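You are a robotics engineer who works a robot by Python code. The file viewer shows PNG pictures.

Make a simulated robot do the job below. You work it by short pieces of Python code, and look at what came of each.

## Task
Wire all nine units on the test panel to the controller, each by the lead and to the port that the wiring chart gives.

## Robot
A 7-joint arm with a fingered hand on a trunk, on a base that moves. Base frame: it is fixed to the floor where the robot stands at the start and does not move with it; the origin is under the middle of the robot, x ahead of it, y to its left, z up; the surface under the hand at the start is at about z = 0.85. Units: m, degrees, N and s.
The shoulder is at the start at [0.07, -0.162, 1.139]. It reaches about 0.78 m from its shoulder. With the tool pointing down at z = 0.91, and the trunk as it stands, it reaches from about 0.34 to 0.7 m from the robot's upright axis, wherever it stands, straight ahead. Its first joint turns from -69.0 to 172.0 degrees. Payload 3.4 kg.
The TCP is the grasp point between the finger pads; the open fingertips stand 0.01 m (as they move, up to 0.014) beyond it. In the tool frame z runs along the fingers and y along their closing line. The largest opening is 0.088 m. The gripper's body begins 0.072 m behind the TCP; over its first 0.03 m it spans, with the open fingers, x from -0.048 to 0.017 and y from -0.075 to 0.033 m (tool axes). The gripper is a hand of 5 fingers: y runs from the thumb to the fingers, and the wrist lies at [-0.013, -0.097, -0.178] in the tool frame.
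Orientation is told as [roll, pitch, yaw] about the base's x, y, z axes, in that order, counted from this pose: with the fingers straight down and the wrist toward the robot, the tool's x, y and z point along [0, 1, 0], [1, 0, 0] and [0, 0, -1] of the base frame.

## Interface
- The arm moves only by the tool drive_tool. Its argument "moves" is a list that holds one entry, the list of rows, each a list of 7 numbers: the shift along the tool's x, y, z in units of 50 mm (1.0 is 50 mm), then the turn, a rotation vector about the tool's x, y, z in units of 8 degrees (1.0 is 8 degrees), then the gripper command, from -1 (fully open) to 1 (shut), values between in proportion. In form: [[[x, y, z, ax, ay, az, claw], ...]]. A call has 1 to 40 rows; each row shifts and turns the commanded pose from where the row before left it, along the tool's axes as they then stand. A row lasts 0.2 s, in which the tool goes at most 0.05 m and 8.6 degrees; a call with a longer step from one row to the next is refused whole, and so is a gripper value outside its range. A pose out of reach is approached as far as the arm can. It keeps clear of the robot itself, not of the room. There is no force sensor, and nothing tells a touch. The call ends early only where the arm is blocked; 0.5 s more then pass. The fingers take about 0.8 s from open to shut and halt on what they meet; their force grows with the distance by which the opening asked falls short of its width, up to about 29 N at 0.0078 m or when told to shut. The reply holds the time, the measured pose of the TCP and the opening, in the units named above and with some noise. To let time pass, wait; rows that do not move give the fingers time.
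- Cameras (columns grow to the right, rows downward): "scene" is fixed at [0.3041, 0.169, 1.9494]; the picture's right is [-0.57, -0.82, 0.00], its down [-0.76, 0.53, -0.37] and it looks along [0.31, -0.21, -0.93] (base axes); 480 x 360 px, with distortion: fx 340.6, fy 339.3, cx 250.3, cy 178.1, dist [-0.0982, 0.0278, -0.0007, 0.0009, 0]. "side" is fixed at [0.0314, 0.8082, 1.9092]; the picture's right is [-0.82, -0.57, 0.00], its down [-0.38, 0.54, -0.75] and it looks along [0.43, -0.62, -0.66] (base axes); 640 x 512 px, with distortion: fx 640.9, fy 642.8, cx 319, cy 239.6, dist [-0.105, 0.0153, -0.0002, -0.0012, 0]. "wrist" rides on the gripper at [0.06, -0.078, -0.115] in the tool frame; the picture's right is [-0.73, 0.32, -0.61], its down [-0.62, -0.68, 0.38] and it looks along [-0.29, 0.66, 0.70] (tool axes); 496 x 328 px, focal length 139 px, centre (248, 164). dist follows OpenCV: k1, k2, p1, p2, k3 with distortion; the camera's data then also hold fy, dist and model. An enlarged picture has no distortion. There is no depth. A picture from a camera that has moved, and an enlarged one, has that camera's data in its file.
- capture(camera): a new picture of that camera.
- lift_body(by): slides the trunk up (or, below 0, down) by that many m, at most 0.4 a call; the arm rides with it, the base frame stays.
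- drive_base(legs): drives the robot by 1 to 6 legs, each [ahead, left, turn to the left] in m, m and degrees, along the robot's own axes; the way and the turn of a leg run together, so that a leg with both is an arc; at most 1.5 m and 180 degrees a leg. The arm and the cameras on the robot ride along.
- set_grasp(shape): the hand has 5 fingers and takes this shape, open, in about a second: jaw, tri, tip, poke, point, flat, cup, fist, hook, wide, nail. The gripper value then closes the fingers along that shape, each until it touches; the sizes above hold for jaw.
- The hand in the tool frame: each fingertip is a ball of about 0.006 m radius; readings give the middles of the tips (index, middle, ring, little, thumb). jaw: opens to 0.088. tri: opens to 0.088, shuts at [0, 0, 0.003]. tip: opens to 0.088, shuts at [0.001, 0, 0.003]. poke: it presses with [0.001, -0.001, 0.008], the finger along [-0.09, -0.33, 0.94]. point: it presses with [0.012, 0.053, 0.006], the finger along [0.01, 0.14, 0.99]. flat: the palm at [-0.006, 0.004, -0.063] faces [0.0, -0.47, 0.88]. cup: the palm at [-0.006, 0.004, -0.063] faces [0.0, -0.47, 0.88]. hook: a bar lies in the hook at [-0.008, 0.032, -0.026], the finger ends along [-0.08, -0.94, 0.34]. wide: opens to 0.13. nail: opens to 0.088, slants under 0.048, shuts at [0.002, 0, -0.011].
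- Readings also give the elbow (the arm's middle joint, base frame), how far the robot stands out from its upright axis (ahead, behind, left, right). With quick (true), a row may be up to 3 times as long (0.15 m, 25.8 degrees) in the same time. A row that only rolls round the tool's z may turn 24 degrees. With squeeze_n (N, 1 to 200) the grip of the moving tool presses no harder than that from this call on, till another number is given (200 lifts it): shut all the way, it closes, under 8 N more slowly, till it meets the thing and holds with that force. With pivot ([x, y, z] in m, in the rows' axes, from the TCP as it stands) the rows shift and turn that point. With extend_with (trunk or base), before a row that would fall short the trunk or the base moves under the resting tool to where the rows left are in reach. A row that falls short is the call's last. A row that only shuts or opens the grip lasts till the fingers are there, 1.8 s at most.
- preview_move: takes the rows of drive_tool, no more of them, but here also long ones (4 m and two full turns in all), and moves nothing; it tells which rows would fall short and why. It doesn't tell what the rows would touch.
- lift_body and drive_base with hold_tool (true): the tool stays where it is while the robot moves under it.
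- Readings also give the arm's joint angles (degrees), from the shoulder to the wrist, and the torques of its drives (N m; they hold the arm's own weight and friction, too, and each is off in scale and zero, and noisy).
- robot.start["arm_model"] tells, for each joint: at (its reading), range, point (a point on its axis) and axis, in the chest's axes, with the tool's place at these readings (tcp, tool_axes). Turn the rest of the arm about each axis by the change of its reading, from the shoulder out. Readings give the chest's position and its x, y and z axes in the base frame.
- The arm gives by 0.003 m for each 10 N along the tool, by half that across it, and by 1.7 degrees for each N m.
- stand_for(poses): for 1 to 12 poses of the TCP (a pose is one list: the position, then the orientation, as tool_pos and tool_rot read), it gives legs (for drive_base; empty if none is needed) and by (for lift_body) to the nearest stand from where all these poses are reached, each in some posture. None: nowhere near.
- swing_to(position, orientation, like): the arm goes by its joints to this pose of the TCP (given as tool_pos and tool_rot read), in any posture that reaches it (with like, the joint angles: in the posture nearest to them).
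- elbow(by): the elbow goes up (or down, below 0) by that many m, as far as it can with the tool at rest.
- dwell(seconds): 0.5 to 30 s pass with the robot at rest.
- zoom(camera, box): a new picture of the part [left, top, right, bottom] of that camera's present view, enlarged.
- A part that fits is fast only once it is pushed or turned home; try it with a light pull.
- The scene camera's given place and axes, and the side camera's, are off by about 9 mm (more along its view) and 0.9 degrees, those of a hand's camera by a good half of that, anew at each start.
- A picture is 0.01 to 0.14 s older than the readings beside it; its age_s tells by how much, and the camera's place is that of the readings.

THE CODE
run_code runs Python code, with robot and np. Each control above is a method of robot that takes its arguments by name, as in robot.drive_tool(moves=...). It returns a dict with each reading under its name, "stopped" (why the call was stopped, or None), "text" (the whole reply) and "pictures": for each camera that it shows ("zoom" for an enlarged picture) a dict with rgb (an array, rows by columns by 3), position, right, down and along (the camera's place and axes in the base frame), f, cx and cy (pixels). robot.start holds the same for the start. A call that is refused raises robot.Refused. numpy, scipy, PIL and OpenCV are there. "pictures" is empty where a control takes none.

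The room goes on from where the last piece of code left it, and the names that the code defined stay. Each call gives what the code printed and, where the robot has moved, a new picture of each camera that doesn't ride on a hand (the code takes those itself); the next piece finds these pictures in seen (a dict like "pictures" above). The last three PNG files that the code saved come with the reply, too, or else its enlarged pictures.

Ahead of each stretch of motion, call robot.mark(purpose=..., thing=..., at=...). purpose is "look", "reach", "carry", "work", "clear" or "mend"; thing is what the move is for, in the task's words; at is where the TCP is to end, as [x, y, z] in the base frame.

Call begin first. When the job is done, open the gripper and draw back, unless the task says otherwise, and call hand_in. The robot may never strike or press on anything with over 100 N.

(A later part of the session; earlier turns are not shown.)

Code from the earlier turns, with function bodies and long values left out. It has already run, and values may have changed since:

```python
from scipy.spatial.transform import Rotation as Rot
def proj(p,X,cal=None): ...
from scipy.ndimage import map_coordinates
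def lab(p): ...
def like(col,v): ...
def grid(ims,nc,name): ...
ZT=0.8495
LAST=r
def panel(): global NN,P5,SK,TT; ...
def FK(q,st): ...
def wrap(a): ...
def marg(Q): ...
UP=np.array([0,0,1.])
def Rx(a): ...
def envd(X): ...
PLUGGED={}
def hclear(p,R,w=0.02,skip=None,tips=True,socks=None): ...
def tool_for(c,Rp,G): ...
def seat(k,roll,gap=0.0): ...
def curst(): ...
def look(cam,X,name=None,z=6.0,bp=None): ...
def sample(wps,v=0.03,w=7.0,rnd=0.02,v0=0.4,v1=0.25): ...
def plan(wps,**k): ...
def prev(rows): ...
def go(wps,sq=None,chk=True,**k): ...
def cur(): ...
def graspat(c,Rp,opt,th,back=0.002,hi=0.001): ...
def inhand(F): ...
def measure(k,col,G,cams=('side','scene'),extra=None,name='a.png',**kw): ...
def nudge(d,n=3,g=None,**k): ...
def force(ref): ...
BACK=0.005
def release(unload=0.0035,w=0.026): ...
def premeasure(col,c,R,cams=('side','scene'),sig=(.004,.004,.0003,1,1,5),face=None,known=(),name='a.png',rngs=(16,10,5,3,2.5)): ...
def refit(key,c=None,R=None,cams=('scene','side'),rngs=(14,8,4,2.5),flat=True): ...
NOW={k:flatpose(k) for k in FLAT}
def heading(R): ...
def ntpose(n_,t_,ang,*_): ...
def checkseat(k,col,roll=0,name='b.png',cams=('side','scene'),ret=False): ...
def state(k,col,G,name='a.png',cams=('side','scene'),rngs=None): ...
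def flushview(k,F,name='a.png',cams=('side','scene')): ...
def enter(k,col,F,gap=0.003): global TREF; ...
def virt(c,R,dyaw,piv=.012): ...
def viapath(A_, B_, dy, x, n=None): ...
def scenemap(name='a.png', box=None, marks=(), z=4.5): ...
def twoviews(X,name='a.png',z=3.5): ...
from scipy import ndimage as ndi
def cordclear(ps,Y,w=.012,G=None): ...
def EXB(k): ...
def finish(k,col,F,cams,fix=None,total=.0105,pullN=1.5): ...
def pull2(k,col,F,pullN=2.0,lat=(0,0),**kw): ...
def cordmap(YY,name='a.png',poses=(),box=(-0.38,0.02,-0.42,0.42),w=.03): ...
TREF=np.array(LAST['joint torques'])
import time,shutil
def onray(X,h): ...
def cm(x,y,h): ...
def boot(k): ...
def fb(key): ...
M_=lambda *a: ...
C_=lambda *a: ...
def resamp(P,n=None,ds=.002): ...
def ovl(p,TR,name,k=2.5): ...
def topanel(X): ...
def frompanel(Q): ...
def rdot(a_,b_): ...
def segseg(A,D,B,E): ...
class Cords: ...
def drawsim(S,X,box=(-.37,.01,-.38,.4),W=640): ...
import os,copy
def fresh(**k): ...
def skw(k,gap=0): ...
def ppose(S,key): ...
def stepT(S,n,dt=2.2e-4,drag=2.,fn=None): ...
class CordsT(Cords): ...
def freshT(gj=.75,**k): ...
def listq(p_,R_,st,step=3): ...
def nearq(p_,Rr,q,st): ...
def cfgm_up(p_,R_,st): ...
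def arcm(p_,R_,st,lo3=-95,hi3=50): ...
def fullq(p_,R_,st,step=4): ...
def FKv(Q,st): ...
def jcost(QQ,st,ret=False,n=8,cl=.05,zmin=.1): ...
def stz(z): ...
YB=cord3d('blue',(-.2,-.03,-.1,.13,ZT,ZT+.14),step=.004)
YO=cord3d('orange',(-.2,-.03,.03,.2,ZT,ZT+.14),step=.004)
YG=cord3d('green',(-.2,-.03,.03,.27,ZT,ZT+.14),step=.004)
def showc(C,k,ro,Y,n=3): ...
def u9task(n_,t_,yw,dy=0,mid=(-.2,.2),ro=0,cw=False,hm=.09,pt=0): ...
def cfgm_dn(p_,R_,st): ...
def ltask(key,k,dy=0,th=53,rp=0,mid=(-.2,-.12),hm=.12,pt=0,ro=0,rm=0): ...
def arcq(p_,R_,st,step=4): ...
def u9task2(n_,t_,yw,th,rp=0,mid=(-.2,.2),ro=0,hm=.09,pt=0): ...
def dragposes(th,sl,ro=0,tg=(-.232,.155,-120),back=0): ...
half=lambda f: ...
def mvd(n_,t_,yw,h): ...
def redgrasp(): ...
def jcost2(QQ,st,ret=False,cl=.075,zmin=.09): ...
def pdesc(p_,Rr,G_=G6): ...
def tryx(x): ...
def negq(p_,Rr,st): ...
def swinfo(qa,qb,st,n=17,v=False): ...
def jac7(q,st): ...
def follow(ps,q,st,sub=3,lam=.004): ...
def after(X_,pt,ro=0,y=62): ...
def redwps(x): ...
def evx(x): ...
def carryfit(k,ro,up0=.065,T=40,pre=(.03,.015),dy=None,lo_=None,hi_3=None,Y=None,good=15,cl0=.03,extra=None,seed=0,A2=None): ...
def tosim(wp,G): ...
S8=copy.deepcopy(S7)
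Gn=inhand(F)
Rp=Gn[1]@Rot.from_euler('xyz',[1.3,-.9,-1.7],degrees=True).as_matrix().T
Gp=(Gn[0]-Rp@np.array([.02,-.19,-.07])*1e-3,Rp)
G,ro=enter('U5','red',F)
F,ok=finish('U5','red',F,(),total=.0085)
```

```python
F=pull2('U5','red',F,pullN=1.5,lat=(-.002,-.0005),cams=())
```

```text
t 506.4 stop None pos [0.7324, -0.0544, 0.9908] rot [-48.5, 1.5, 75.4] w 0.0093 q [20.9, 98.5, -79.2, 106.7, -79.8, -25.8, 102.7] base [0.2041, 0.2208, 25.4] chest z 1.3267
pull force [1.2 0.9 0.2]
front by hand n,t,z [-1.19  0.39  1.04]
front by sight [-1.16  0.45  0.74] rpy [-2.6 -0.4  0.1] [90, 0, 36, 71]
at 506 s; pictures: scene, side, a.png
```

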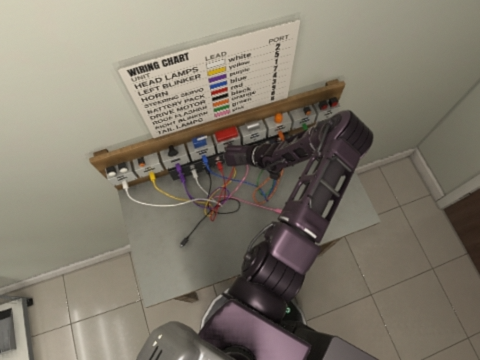

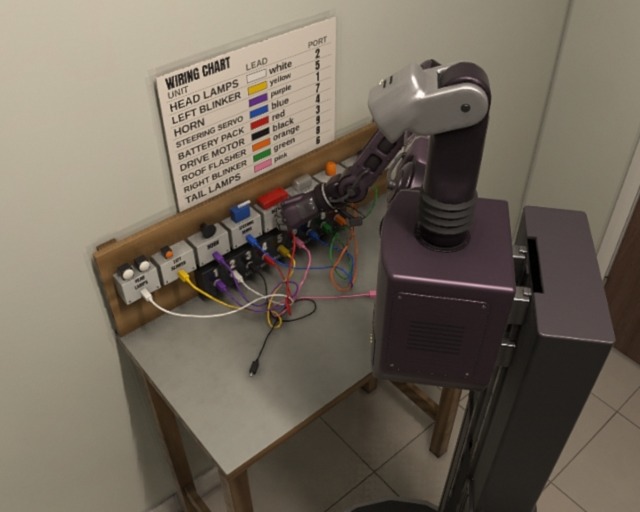

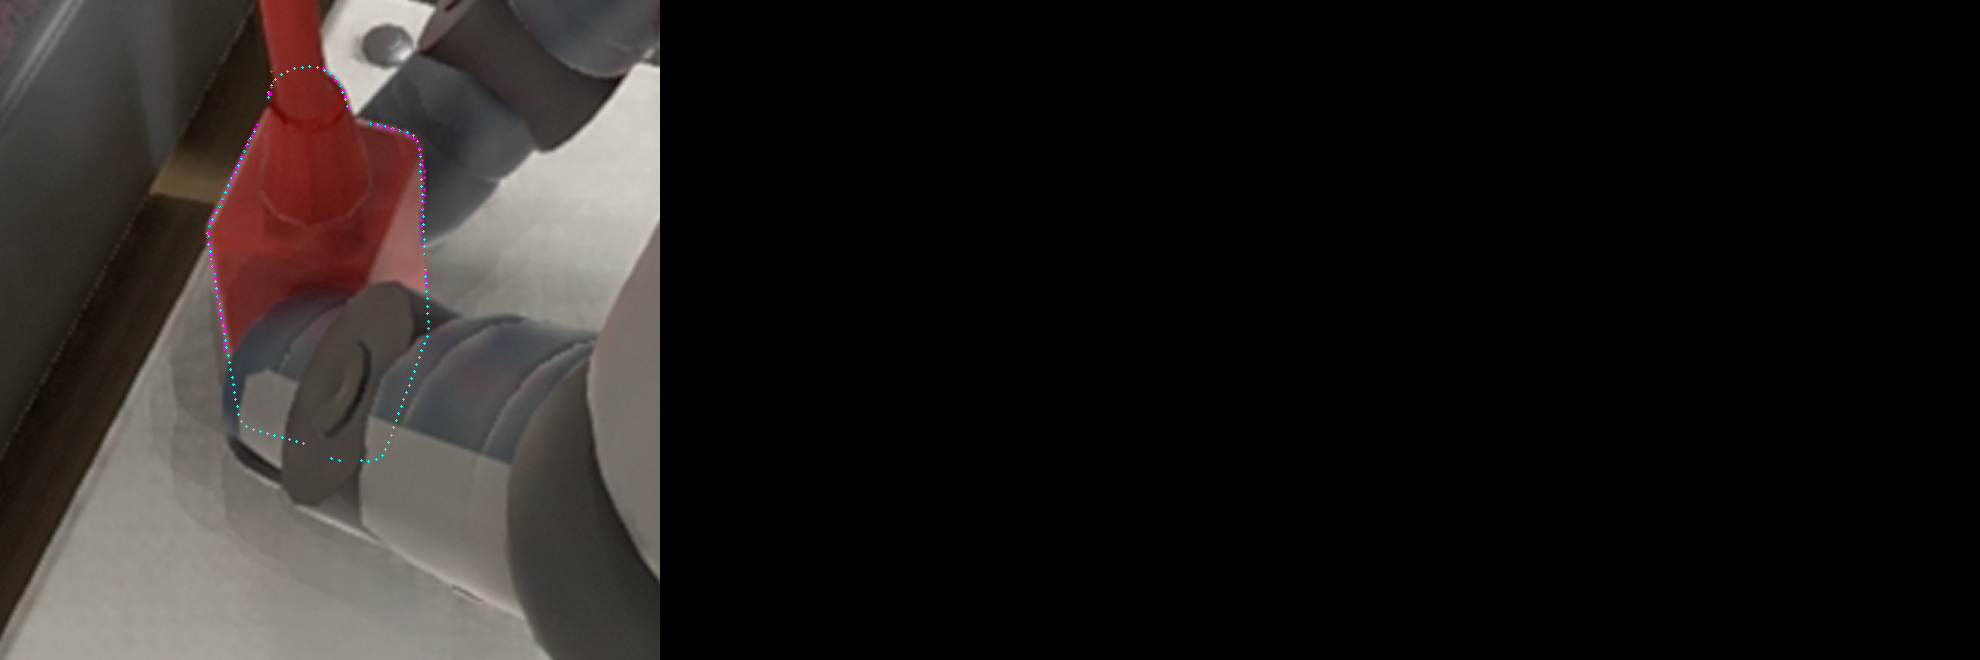

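```python
G=inhand(F);nudge(-NN*.0015-TT*.0003,2);print(force(TREF));F=state('U5','red',G,cams=(),name='a.png')
ims=refit(('black',1),*ntpose(-.212,-.232,130));grid(ims,2,'a.png');scenemap('b.png',(-0.33,0.0,-0.3,0.23));twoviews(ntpose(-.14,-.12,0)[0],'c.png',z=4.2)
```

```text
t 507.1 stop None pos [0.732, -0.0539, 0.9906] rot [-48.6, 1.6, 75.3] w 0.0087 q [20.8, 98.5, -79.2, 107.0, -79.0, -25.9, 101.8] base [0.204, 0.2208, 25.4] chest z 1.3267
[ 0.8 -1.1 -2.2]
front by hand n,t,z [-1.63  0.09  0.57]
front by sight [-0.72 -0.05  0.47] rpy [-2.9 -0.1  0.2] [91, 0, 40, 71]
('black', 1) n,t,z [-0.2114 -0.2322  0.859 ] rpy [ -0.3   1.9 109.7] rel yaw 125 moved 0.7 [94, 133]
at 507 s; pictures: scene, side, a.png, b.png, c.png
```

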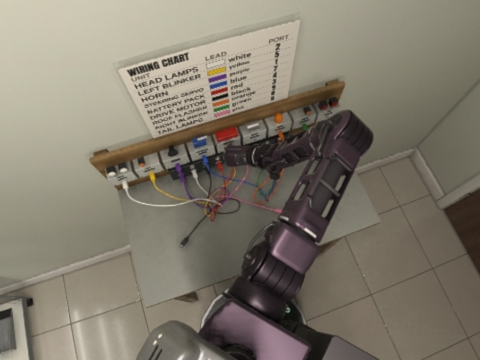

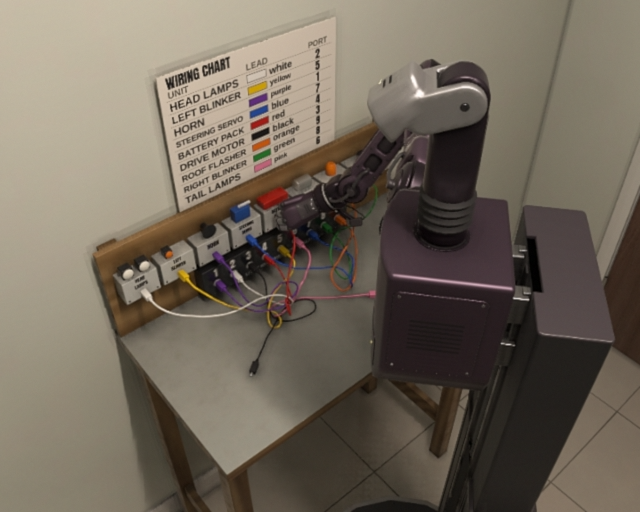

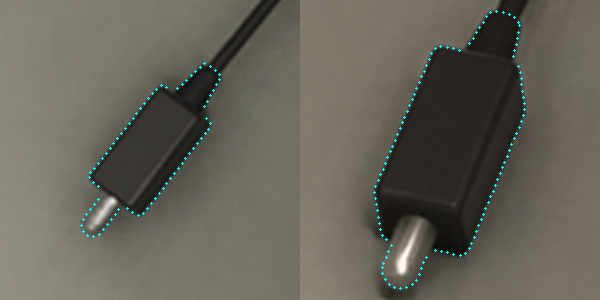

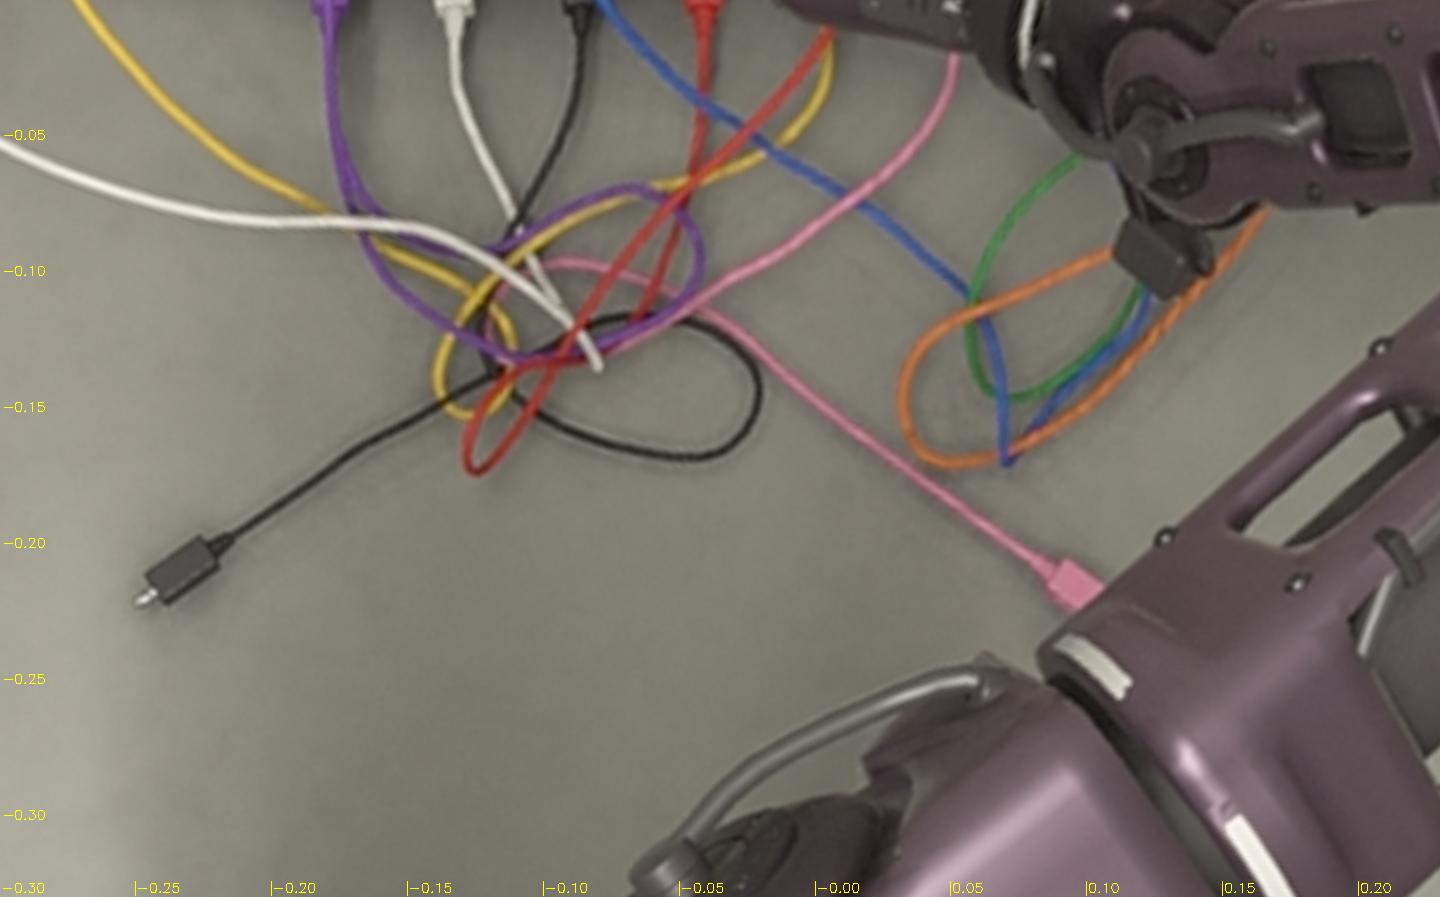

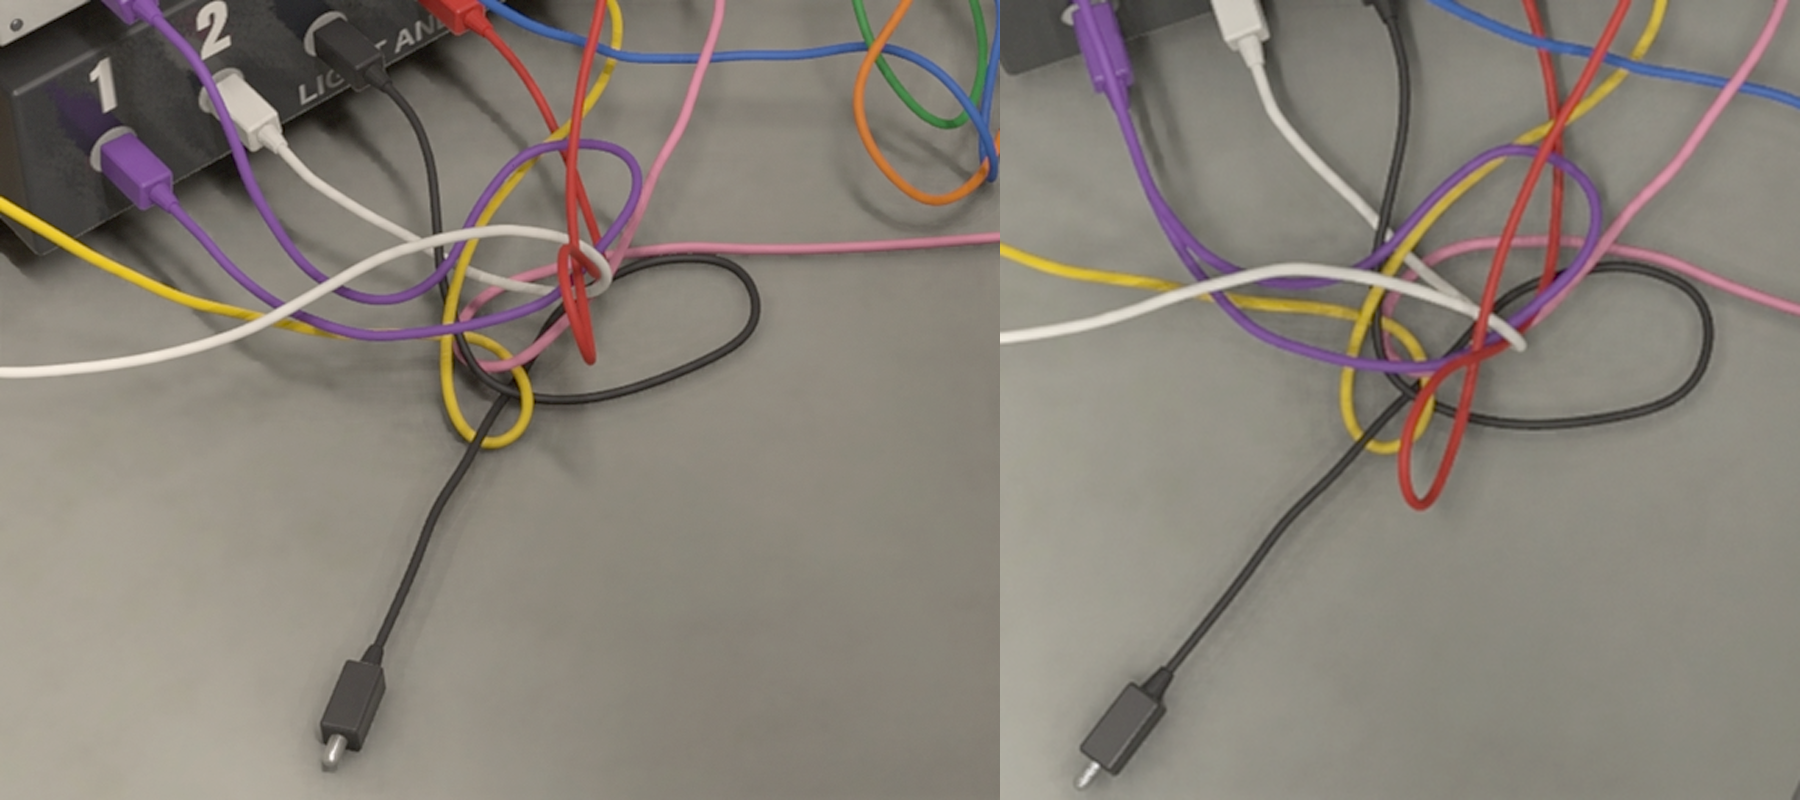

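```python
PLUGGED['U5']='red'
SV=look('side',ntpose(-.1,-.13,0)[0]+UP*.05,z=3.0);LB=lab(SV)
def cm2(x,y,h):
    r=.53/1.6/900;X=P5+(-y*r)*NN+(-0.3+x*r)*TT;X[2]=ZT+.003;return onray(X,h)
def autotrace(col,pts,h0=None,h1=None,pv=None,lam=.02):
    P=np.array(pts,float);d=np.r_[0,np.cumsum(np.linalg.norm(np.diff(P[:,:2],axis=0),axis=1))];s=np.linspace(0,d[-1],int(d[-1]/22));Pi=np.stack([np.interp(s,d,P[:,k]) for k in range(3)],1);hs=np.arange(2,142,1.)
    D=ndi.distance_transform_edt(like(col,LB)<.5);C=[]
    for x,y,h in Pi:u=proj(SV,np.array([cm2(x,y,h_) for h_ in hs]));C.append(np.minimum(map_coordinates(D,[u[:,1],u[:,0]],order=1,cval=8),6)+.002*(hs-h)**2)
    V=C[0];bp=[]
    for i in range(1,len(C)):T_=V[None]+lam*(hs[:,None]-hs[None]-(Pi[i,2]-Pi[i-1,2]))**2;bp.append(T_.argmin(1));V=T_.min(1)+C[i]
    j=[V.argmin()]
    for b_ in bp[::-1]:j.append(b_[j[-1]])
    h=ndi.gaussian_filter1d(hs[j[::-1]],.8,mode='nearest');return [cm2(x,y,h_) for (x,y,_),h_ in zip(Pi,h)]
T2={}
T2['white']=boot('P2')+autotrace('white',[(462,100,45),(490,165,35),(520,230,30),(545,280,32),(575,325,38),(597,362,52)])+autotrace('white',[(592,352,68),(570,320,76),(520,270,84),(460,238,88),(400,224,88),(300,221,80),(200,212,78),(100,185,85),(0,143,97)])+boot('U1')[::-1]
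T2['purple']=boot('P1')+autotrace('purple',[(335,120,42),(352,205,32),(385,275,30),(440,325,33),(510,357,40),(570,357,48),(630,335,58),(680,300,68),(700,255,78),(682,208,80),(635,188,76),(570,212,64),(500,248,52),(440,245,45),(380,215,52),(345,165,72),(332,100,105)])+boot('U3')[::-1]
T2['red']=boot('P4')+autotrace('red',[(700,130,42),(688,200,38),(665,265,40),(637,320,45),(595,350,55),(545,360,66),(505,372,70),(475,415,62),(468,460,48),(482,472,36),(515,440,34),(548,380,48),(575,330,68),(610,275,85),(660,215,98),(720,155,110),(790,85,125)])+boot('U5')[::-1]
T2['yellow']=boot('U2')+autotrace('yellow',[(140,78,98),(220,155,65),(310,205,40),(390,255,24),(460,287,15),(497,308,12),(513,345,10),(505,395,5),(472,416,2),(445,400,5),(440,360,14),(460,315,22),(505,268,30),(570,220,35),(650,188,38),(720,175,42),(780,140,46),(820,95,49)])+boot('P5')[::-1]
ovl(SV,T2,'a.png');print({k:round(resamp(v)[1],3) for k,v in T2.items()})
YY2={k:resamp(v,ds=.003)[0] for k,v in T2.items()};YH=np.vstack(list(YY2.values()))
def blackgrasp(dy_=-15,th=51,rp=-7):
    cv,Rv=virt(*NOW[('black',1)],dy_,.005);return graspat(cv,Rv@Rx(rp),'B',th,BACK,.002)
pg,Rg,G=blackgrasp();cordmap(YY2,'b.png',poses=[(pg,Rg)],box=(-.28,.02,-.38,.07),w=.025)
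```

```text
{'white': np.float64(0.464), 'purple': np.float64(0.481), 'red': np.float64(0.462), 'yellow': np.float64(0.476)}
at 507 s; pictures: a.png, b.png
```

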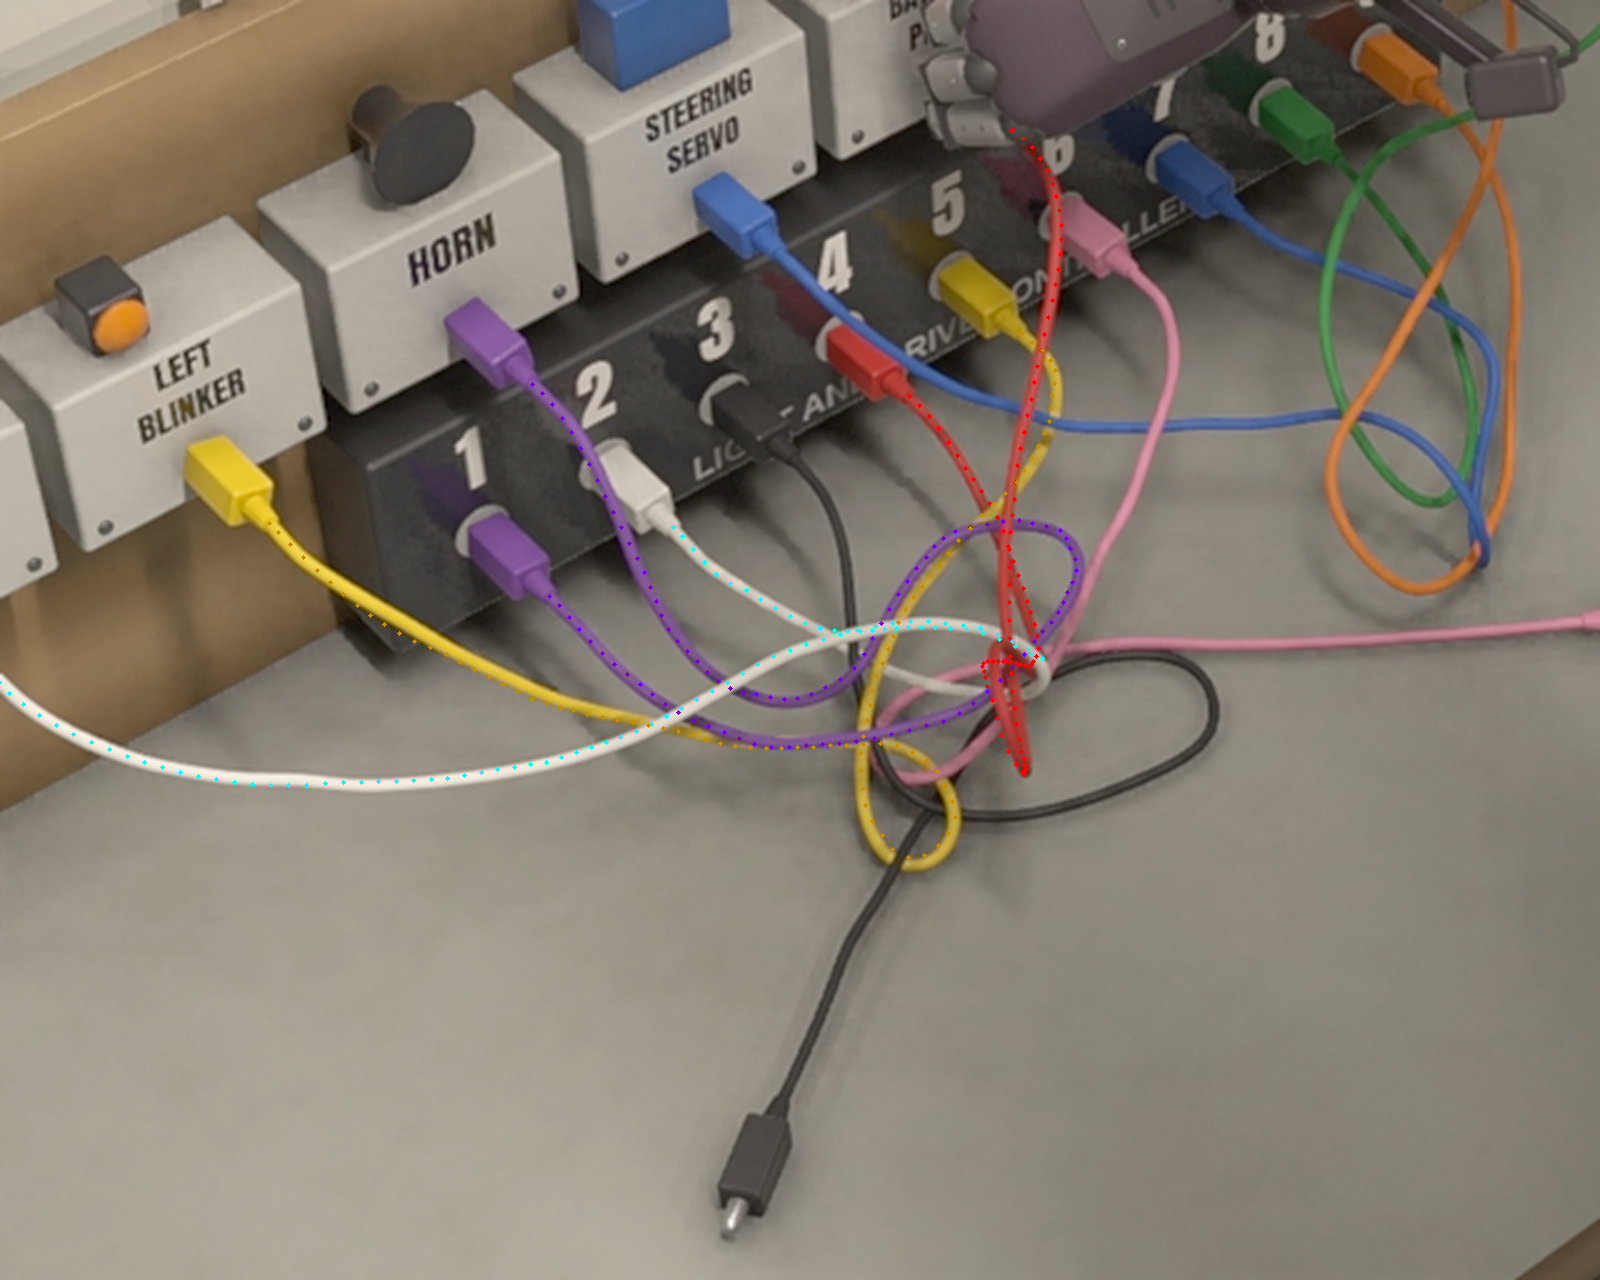

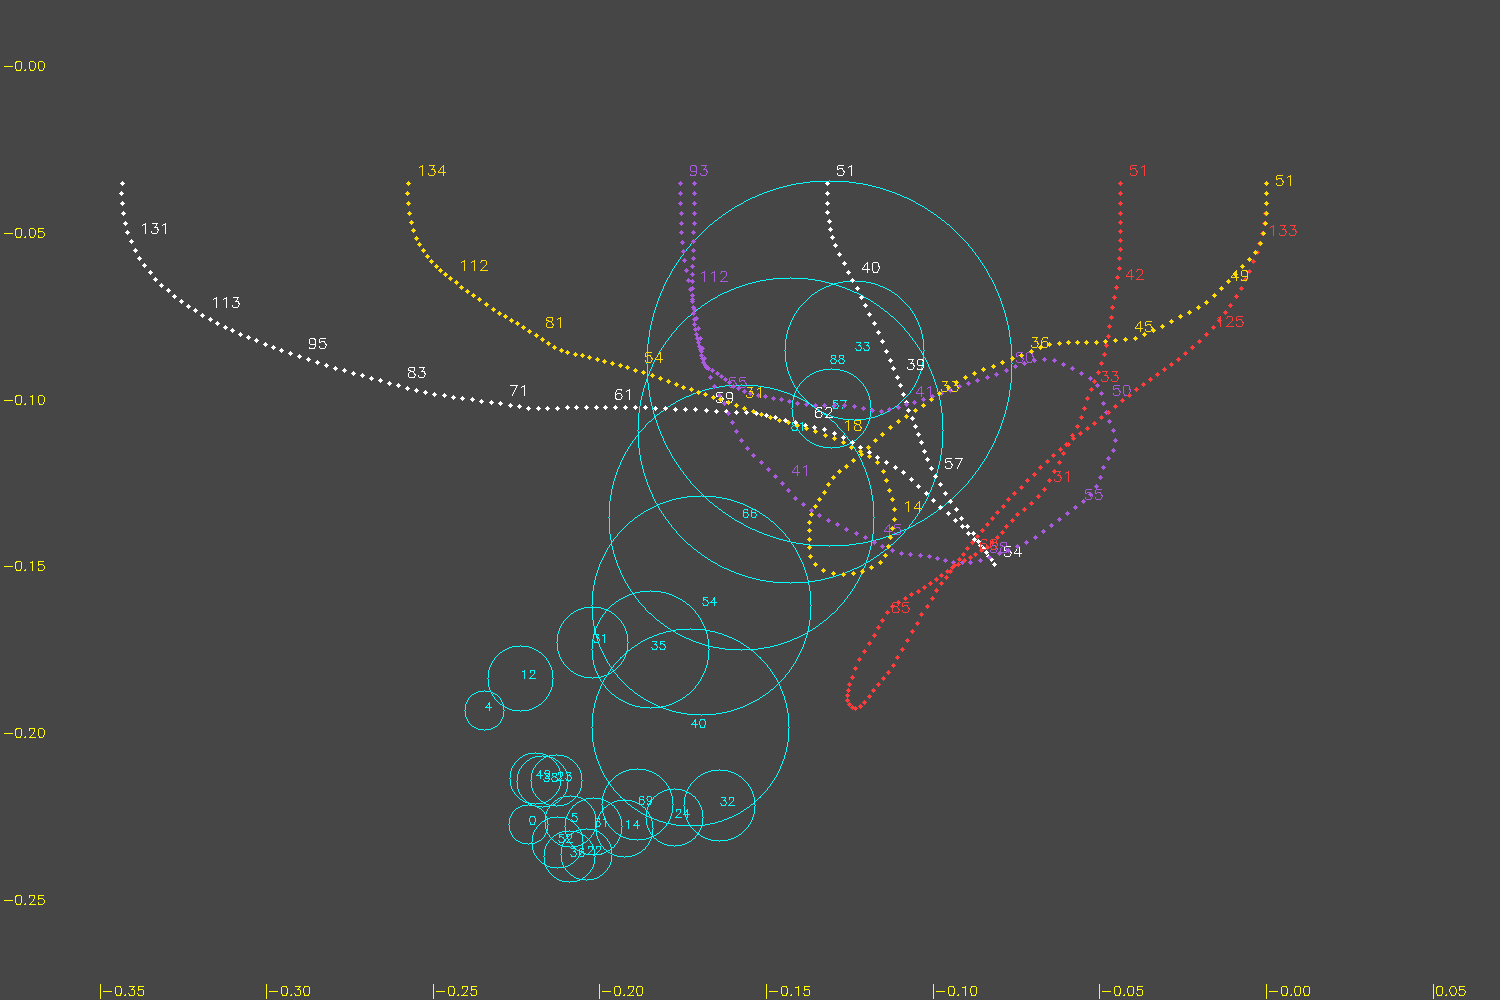

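```python
t0=time.time();S8.step(2000);ims=[];SB={}
endB=[(-.15,.06,.14,20),(-.075,.086,.145,0),skw('U6',.02),skw('U6')]
for nm,w_ in dict(direct=[(-.211,-.232,.06,125),(-.2,-.13,.11,80),(-.17,-.03,.13,45)],pullout=[(-.211,-.232,.055,125),(-.30,-.31,.07,125),(-.3,-.16,.11,85),(-.23,-.02,.13,45)]).items():
    S=copy.deepcopy(S8);log=[];snap=[];S.move(('black',1),w_+endB,v=.11,log=log,snap=snap,every=.05);SB[nm]=S;print(nm,np.round(log,2).T[1],np.round(ppose(S,('pink',0)),3),S.Th.round(1),round(time.time()-t0));ims+=[drawsim(S,X,(-.35,.01,-.36,.2)) for X in (snap[3],snap[len(snap)//2+1],S.X)]
grid(ims,3,'a.png')
```

```text
direct [0.17 0.15 0.2  0.21 0.22 0.25 0.28 0.22 0.26 0.27 0.19] [  -0.221    0.096    0.006 -134.85 ] [-0.8  1.9  1.   5.9  0.6  4.2] 14
pullout [0.2  0.16 0.18 0.12 0.12 0.14 0.15 0.17 0.19 0.2  0.23 0.22 0.23 0.23 0.16 0.2 ] [  -0.22     0.096    0.006 -130.748] [-1.1  4.2  1.4  3.7  0.2  2.5] 33
at 507 s; pictures: a.png
```

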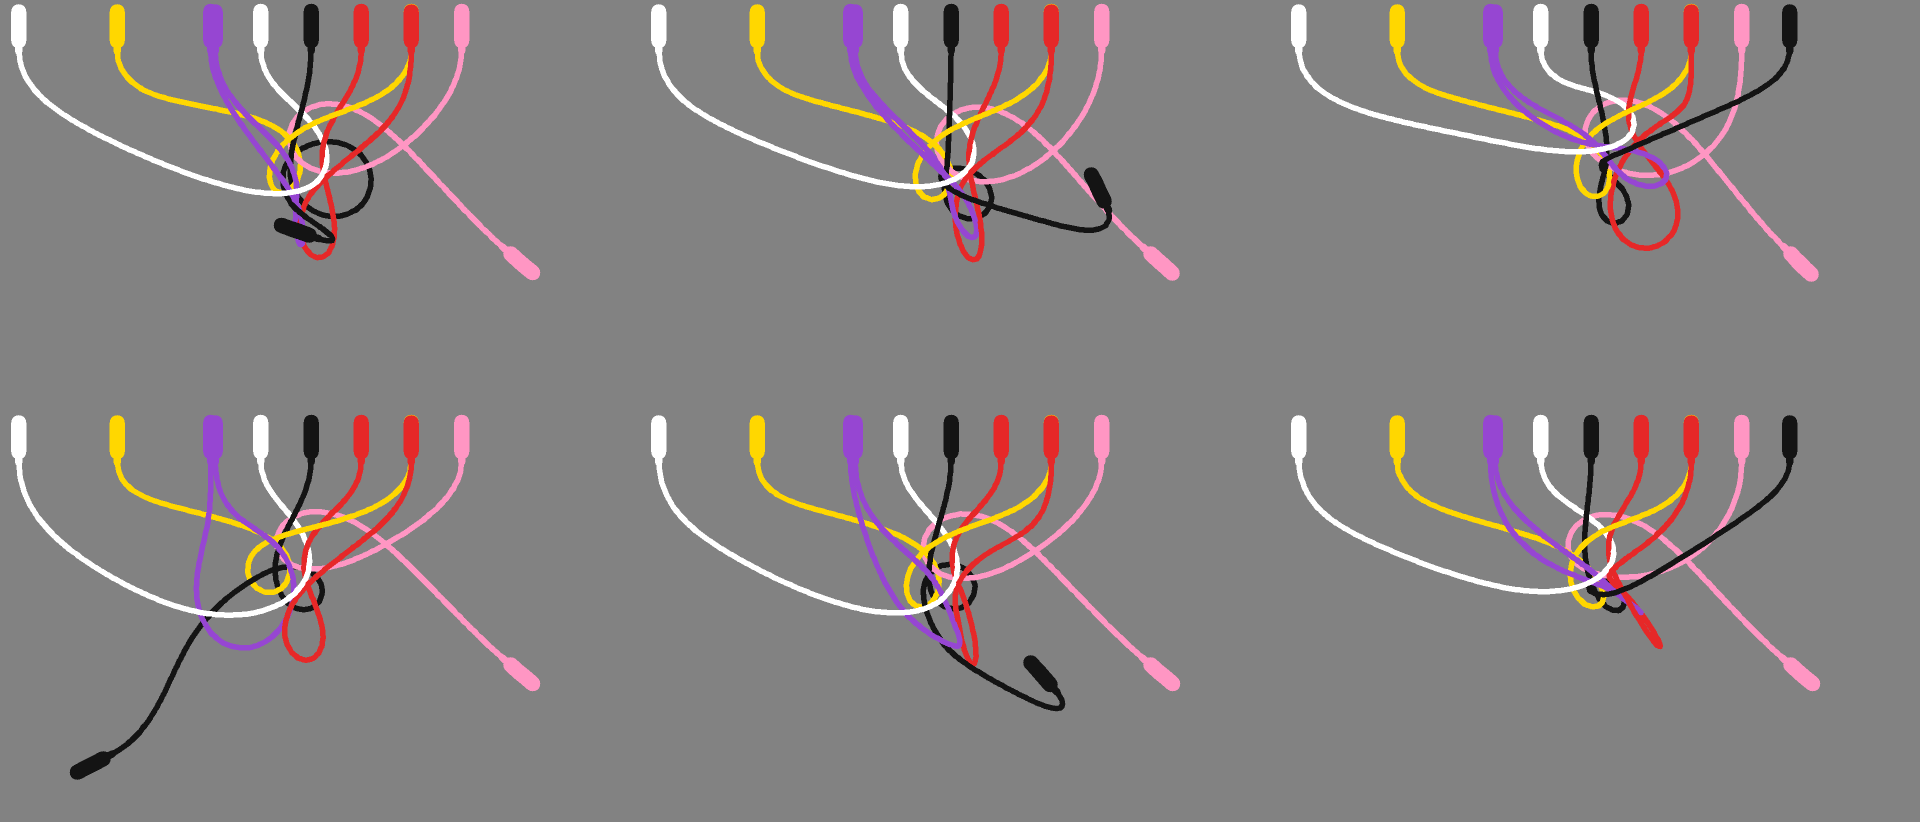

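```python
t0=time.time();ims=[];SP={}
for nm,S0 in SB.items():
    S=copy.deepcopy(S0);c_=ppose(S,('pink',0));log=[];snap=[];S.move(('pink',0),[(c_[0],c_[1],.05,c_[3]),(-.2,.17,.11,-90),(-.13,.27,.145,-45),(-.07,.343,.14,-5),skw('U9',.02),skw('U9')],v=.08,log=log,snap=snap,every=.025);SP[nm]=S
    print(nm,np.round(log,2).T[1],{c:round(np.median(S.ten[i[3:-3]]),2) for c,i in S.ix.items()},S.F[S.plug[('pink',0)]].sum(0).round(2),round(time.time()-t0));ims+=[drawsim(S,X,(-.3,.01,-.36,.38),900) for X in (snap[len(snap)//2],S.X)]
grid(ims,2,'a.png')
```

```text
direct [0.11 0.12 0.13 0.15 0.16 0.18 0.21 0.23 0.23 0.24 0.27 0.32 0.41 0.38 0.25 0.34 0.34 0.33 0.32] {'pink': np.float64(0.25), 'black': np.float64(0.01), 'yellow': np.float64(0.26), 'red': np.float64(0.01), 'white': np.float64(0.04), 'purple': np.float64(0.02)} [-0.03 -0.24 -0.2 ] 15
pullout [0.12 0.12 0.14 0.15 0.18 0.14 0.17 0.2  0.21 0.26 0.31 0.42 0.58 0.74 0.59 0.67 0.65 0.56 0.53] {'pink': np.float64(0.49), 'black': np.float64(-0.01), 'yellow': np.float64(0.45), 'red': np.float64(-0.02), 'white': np.float64(0.04), 'purple': np.float64(0.08)} [-0.06 -0.47 -0.24] 29
at 507 s; pictures: a.png
```

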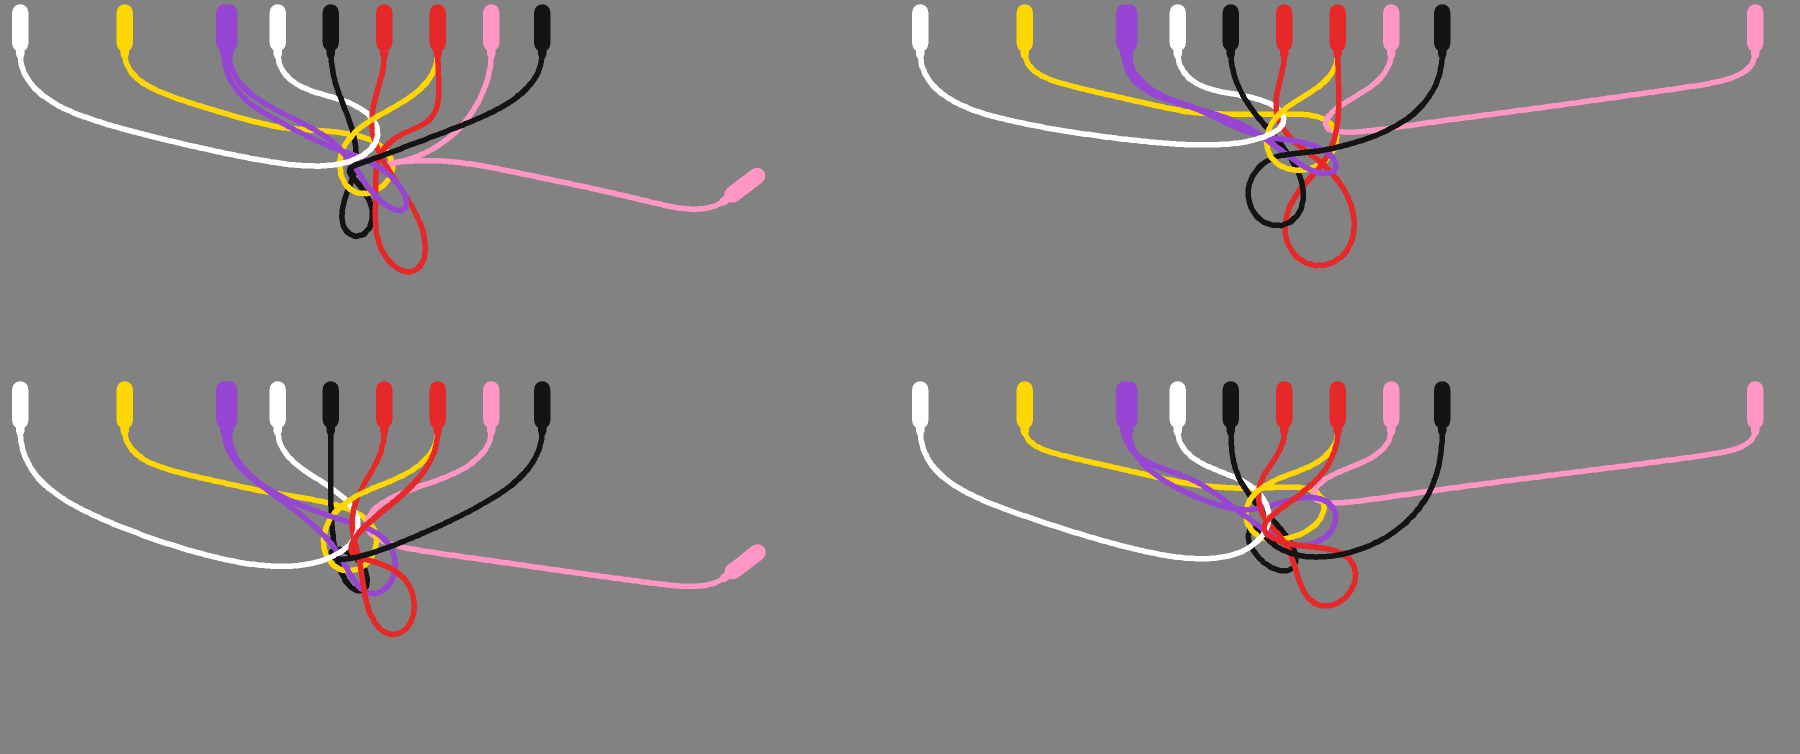

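```python
release(0.001,0.024)
p,R_=cur();q0=np.array(LAST['joint angles']);st=curst();pg,Rg,G=blackgrasp(-15,52,-7)
YT=np.vstack([YH,YB,YO,YG])[::2]
def reachfit(pg,Rg,out=(.028,.035),hover=.075,T=40,Y=None,good=15,cl0=.03,dy=None,seed=0,w=.024,sc=(.05,.05,.03,12,12,8,.015,.015)):
    p,R_=cur();q0=np.array(LAST['joint angles']);st=curst();A_=(p-NN*out[0]+UP*out[1],R_);B_=(pg+UP*hover,Rg);d2=wrap(heading(Rg)-heading(R_)) if dy is None else dy
    def ev(x):
        wp=[A_]+viapath(A_,B_,d2,x)+[(pg+UP*.02,Rg)];ps=sample([(p,R_,0)]+wp+[(pg,Rg)],v=.04,w=9);Qf=follow(ps,q0,st,sub=2);m=marg(Qf).min();e=np.linalg.norm(FK(Qf[-1],st)[0]-pg)
        mid=ps[2:-4];cl=min(hclear(a_,b_,w)[0] for a_,b_,g_ in mid);cc=cordclear(mid[::2],Y,w)[0];L=sum(np.linalg.norm(a_[0]-b_[0]) for a_,b_ in zip(ps,ps[1:]));el=envd(FKv(Qf,st)[3]).min()
        return min(m,good)-1000*e-600*max(0,cl0-cl)-300*max(0,.015-cc)-300*max(0,.1-el)-20*L-.3*len(ps),m,cl,cc,L,wp,Qf[-1].round()
    rng=np.random.default_rng(seed);sc=np.array(sc);pop=[(ev(np.zeros(8)),np.zeros(8))];t0=time.time()
    while time.time()-t0<T:
        x=pop[rng.integers(min(3,len(pop)))][1]+rng.normal(size=8)*sc*rng.choice([.25,.7]);pop.append((ev(x),x));pop.sort(key=lambda a_:-a_[0][0])
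    for e,x in pop[:3]:print(np.round(e[:5],3),e[6],x.round(3),prev(plan(e[5]+[(pg,Rg)],v=.03)[1])[:100])
    return [e[5] for e,x in pop[:3]]
CR=reachfit(pg,Rg,Y=YT,cl0=.022)
for a_ in CR[0]:print(*pdesc(*a_,G),np.round(hclear(*a_,.024),3),cordclear([(*a_,0)],YT,.024))
```

```text
[ 1.575 18.651  0.022  0.024  0.395] [ 44.  53. -90.  73. -42.  62. -15.] [ 0.006 -0.02  -0.    -0.943 22.957  0.897 -0.001  0.026] every row is in reach
[ 1.551 15.64   0.023  0.023  0.396] [  65.   49. -127.   73.  -14.   55.  -32.] [ 0.006 -0.022 -0.005 -0.652 24.332 -3.538 -0.006  0.025] every row is in reach
[ 1.518 16.175  0.022  0.023  0.398] [ 39.  53. -82.  73. -47.  65. -13.] [ 0.019 -0.024 -0.    -2.933 23.56  -3.142 -0.003  0.025] every row is in reach
[-0.046 -0.     0.175] [ 0.  3. -2.] [0.032 0.   ] (np.float64(0.035), 0, 0)
[-0.065 -0.015  0.163] [ 7.  2. -9.] [0.022 5.   ] (np.float64(0.0258), 5, 0)
[-0.083 -0.047  0.152] [ 15.  -0. -14.] [0.035 0.   ] (np.float64(0.0255), 5, 0)
[-0.102 -0.088  0.141] [ 26.  -2. -17.] [0.036 5.   ] (np.float64(0.0309), 5, 0)
[-0.122 -0.133  0.13 ] [ 38.  -3. -18.] [0.059 5.   ] (np.float64(0.0271), 22, 0)
[-0.142 -0.176  0.118] [ 53.  -3. -18.] [0.068 5.   ] (np.float64(0.041), 22, 0)
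[-0.163 -0.21   0.107] [ 70.  -2. -16.] [ 0.076 22.   ] (np.float64(0.0416), 22, 0)
[-0.186 -0.229  0.096] [ 89.  -1. -12.] [ 0.037 22.   ] (np.float64(0.0312), 22, 0)
[-0.21  -0.226  0.085] [110.   0.  -7.] [ 0.027 22.   ] (np.float64(0.0277), 22, 0)
[-0.21  -0.226  0.03 ] [110.   0.  -7.] [ 0.005 21.   ] (np.float64(0.0053), 21, 0)
at 509 s; pictures: scene, side
```

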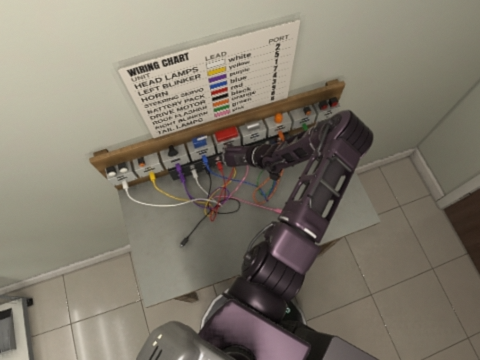

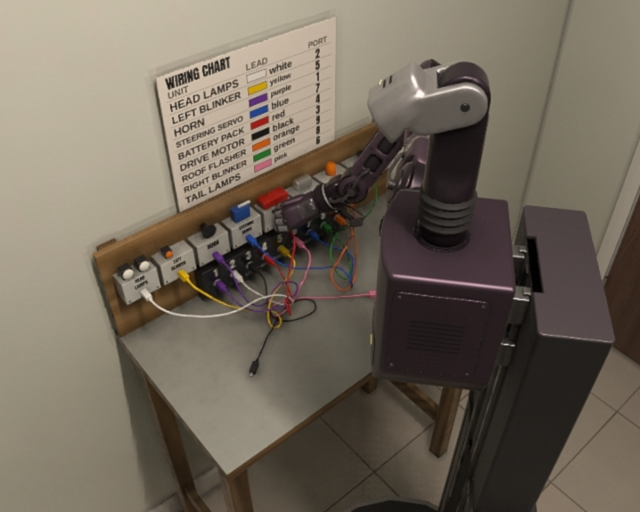

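```python
wpB=CR[0];robot.mark(purpose='reach',thing='free plug of the black lead',at=[float(a) for a in pg])
if go(wpB,v=.03):
    F=premeasure('black',*NOW[('black',1)],rngs=(10,6,4,2.5));twoviews(ntpose(-.1,-.14,0)[0]+UP*.06,'b.png',z=4);F5=checkseat('U5','red',-3,name='c.png')
```

```text
t 513.6 stop None pos [0.6053, 0.2151, 0.8815] rot [-51.7, 6.9, -175.0] w 0.0259 q [60.5, 54.2, -113.6, 79.3, -28.2, 55.7, -20.5] base [0.2039, 0.2209, 25.4] chest z 1.3246
err n,t,z mm [-1.29 -1.02 -1.06] rot [-0.33  0.04  0.24]
cam shift [ 0.44 -1.43  0.02] sd [0.32 0.24 0.55] face [(0, None)]
plug [('wrist', 119, 0.16), ('side', 124, 0.13), ('scene', 52, 0.08)] sd [0.11 0.11 0.2  0.41 0.27 0.15]
plug moved mm [0.1 0.  0.1] turned [-0.3  2.7 -0.2]
U5 red front [-0.5  0.   0. ] rpy [-3.  0. -0.] [0, 0]
at 514 s; pictures: scene, side, a.png, b.png, c.png
```

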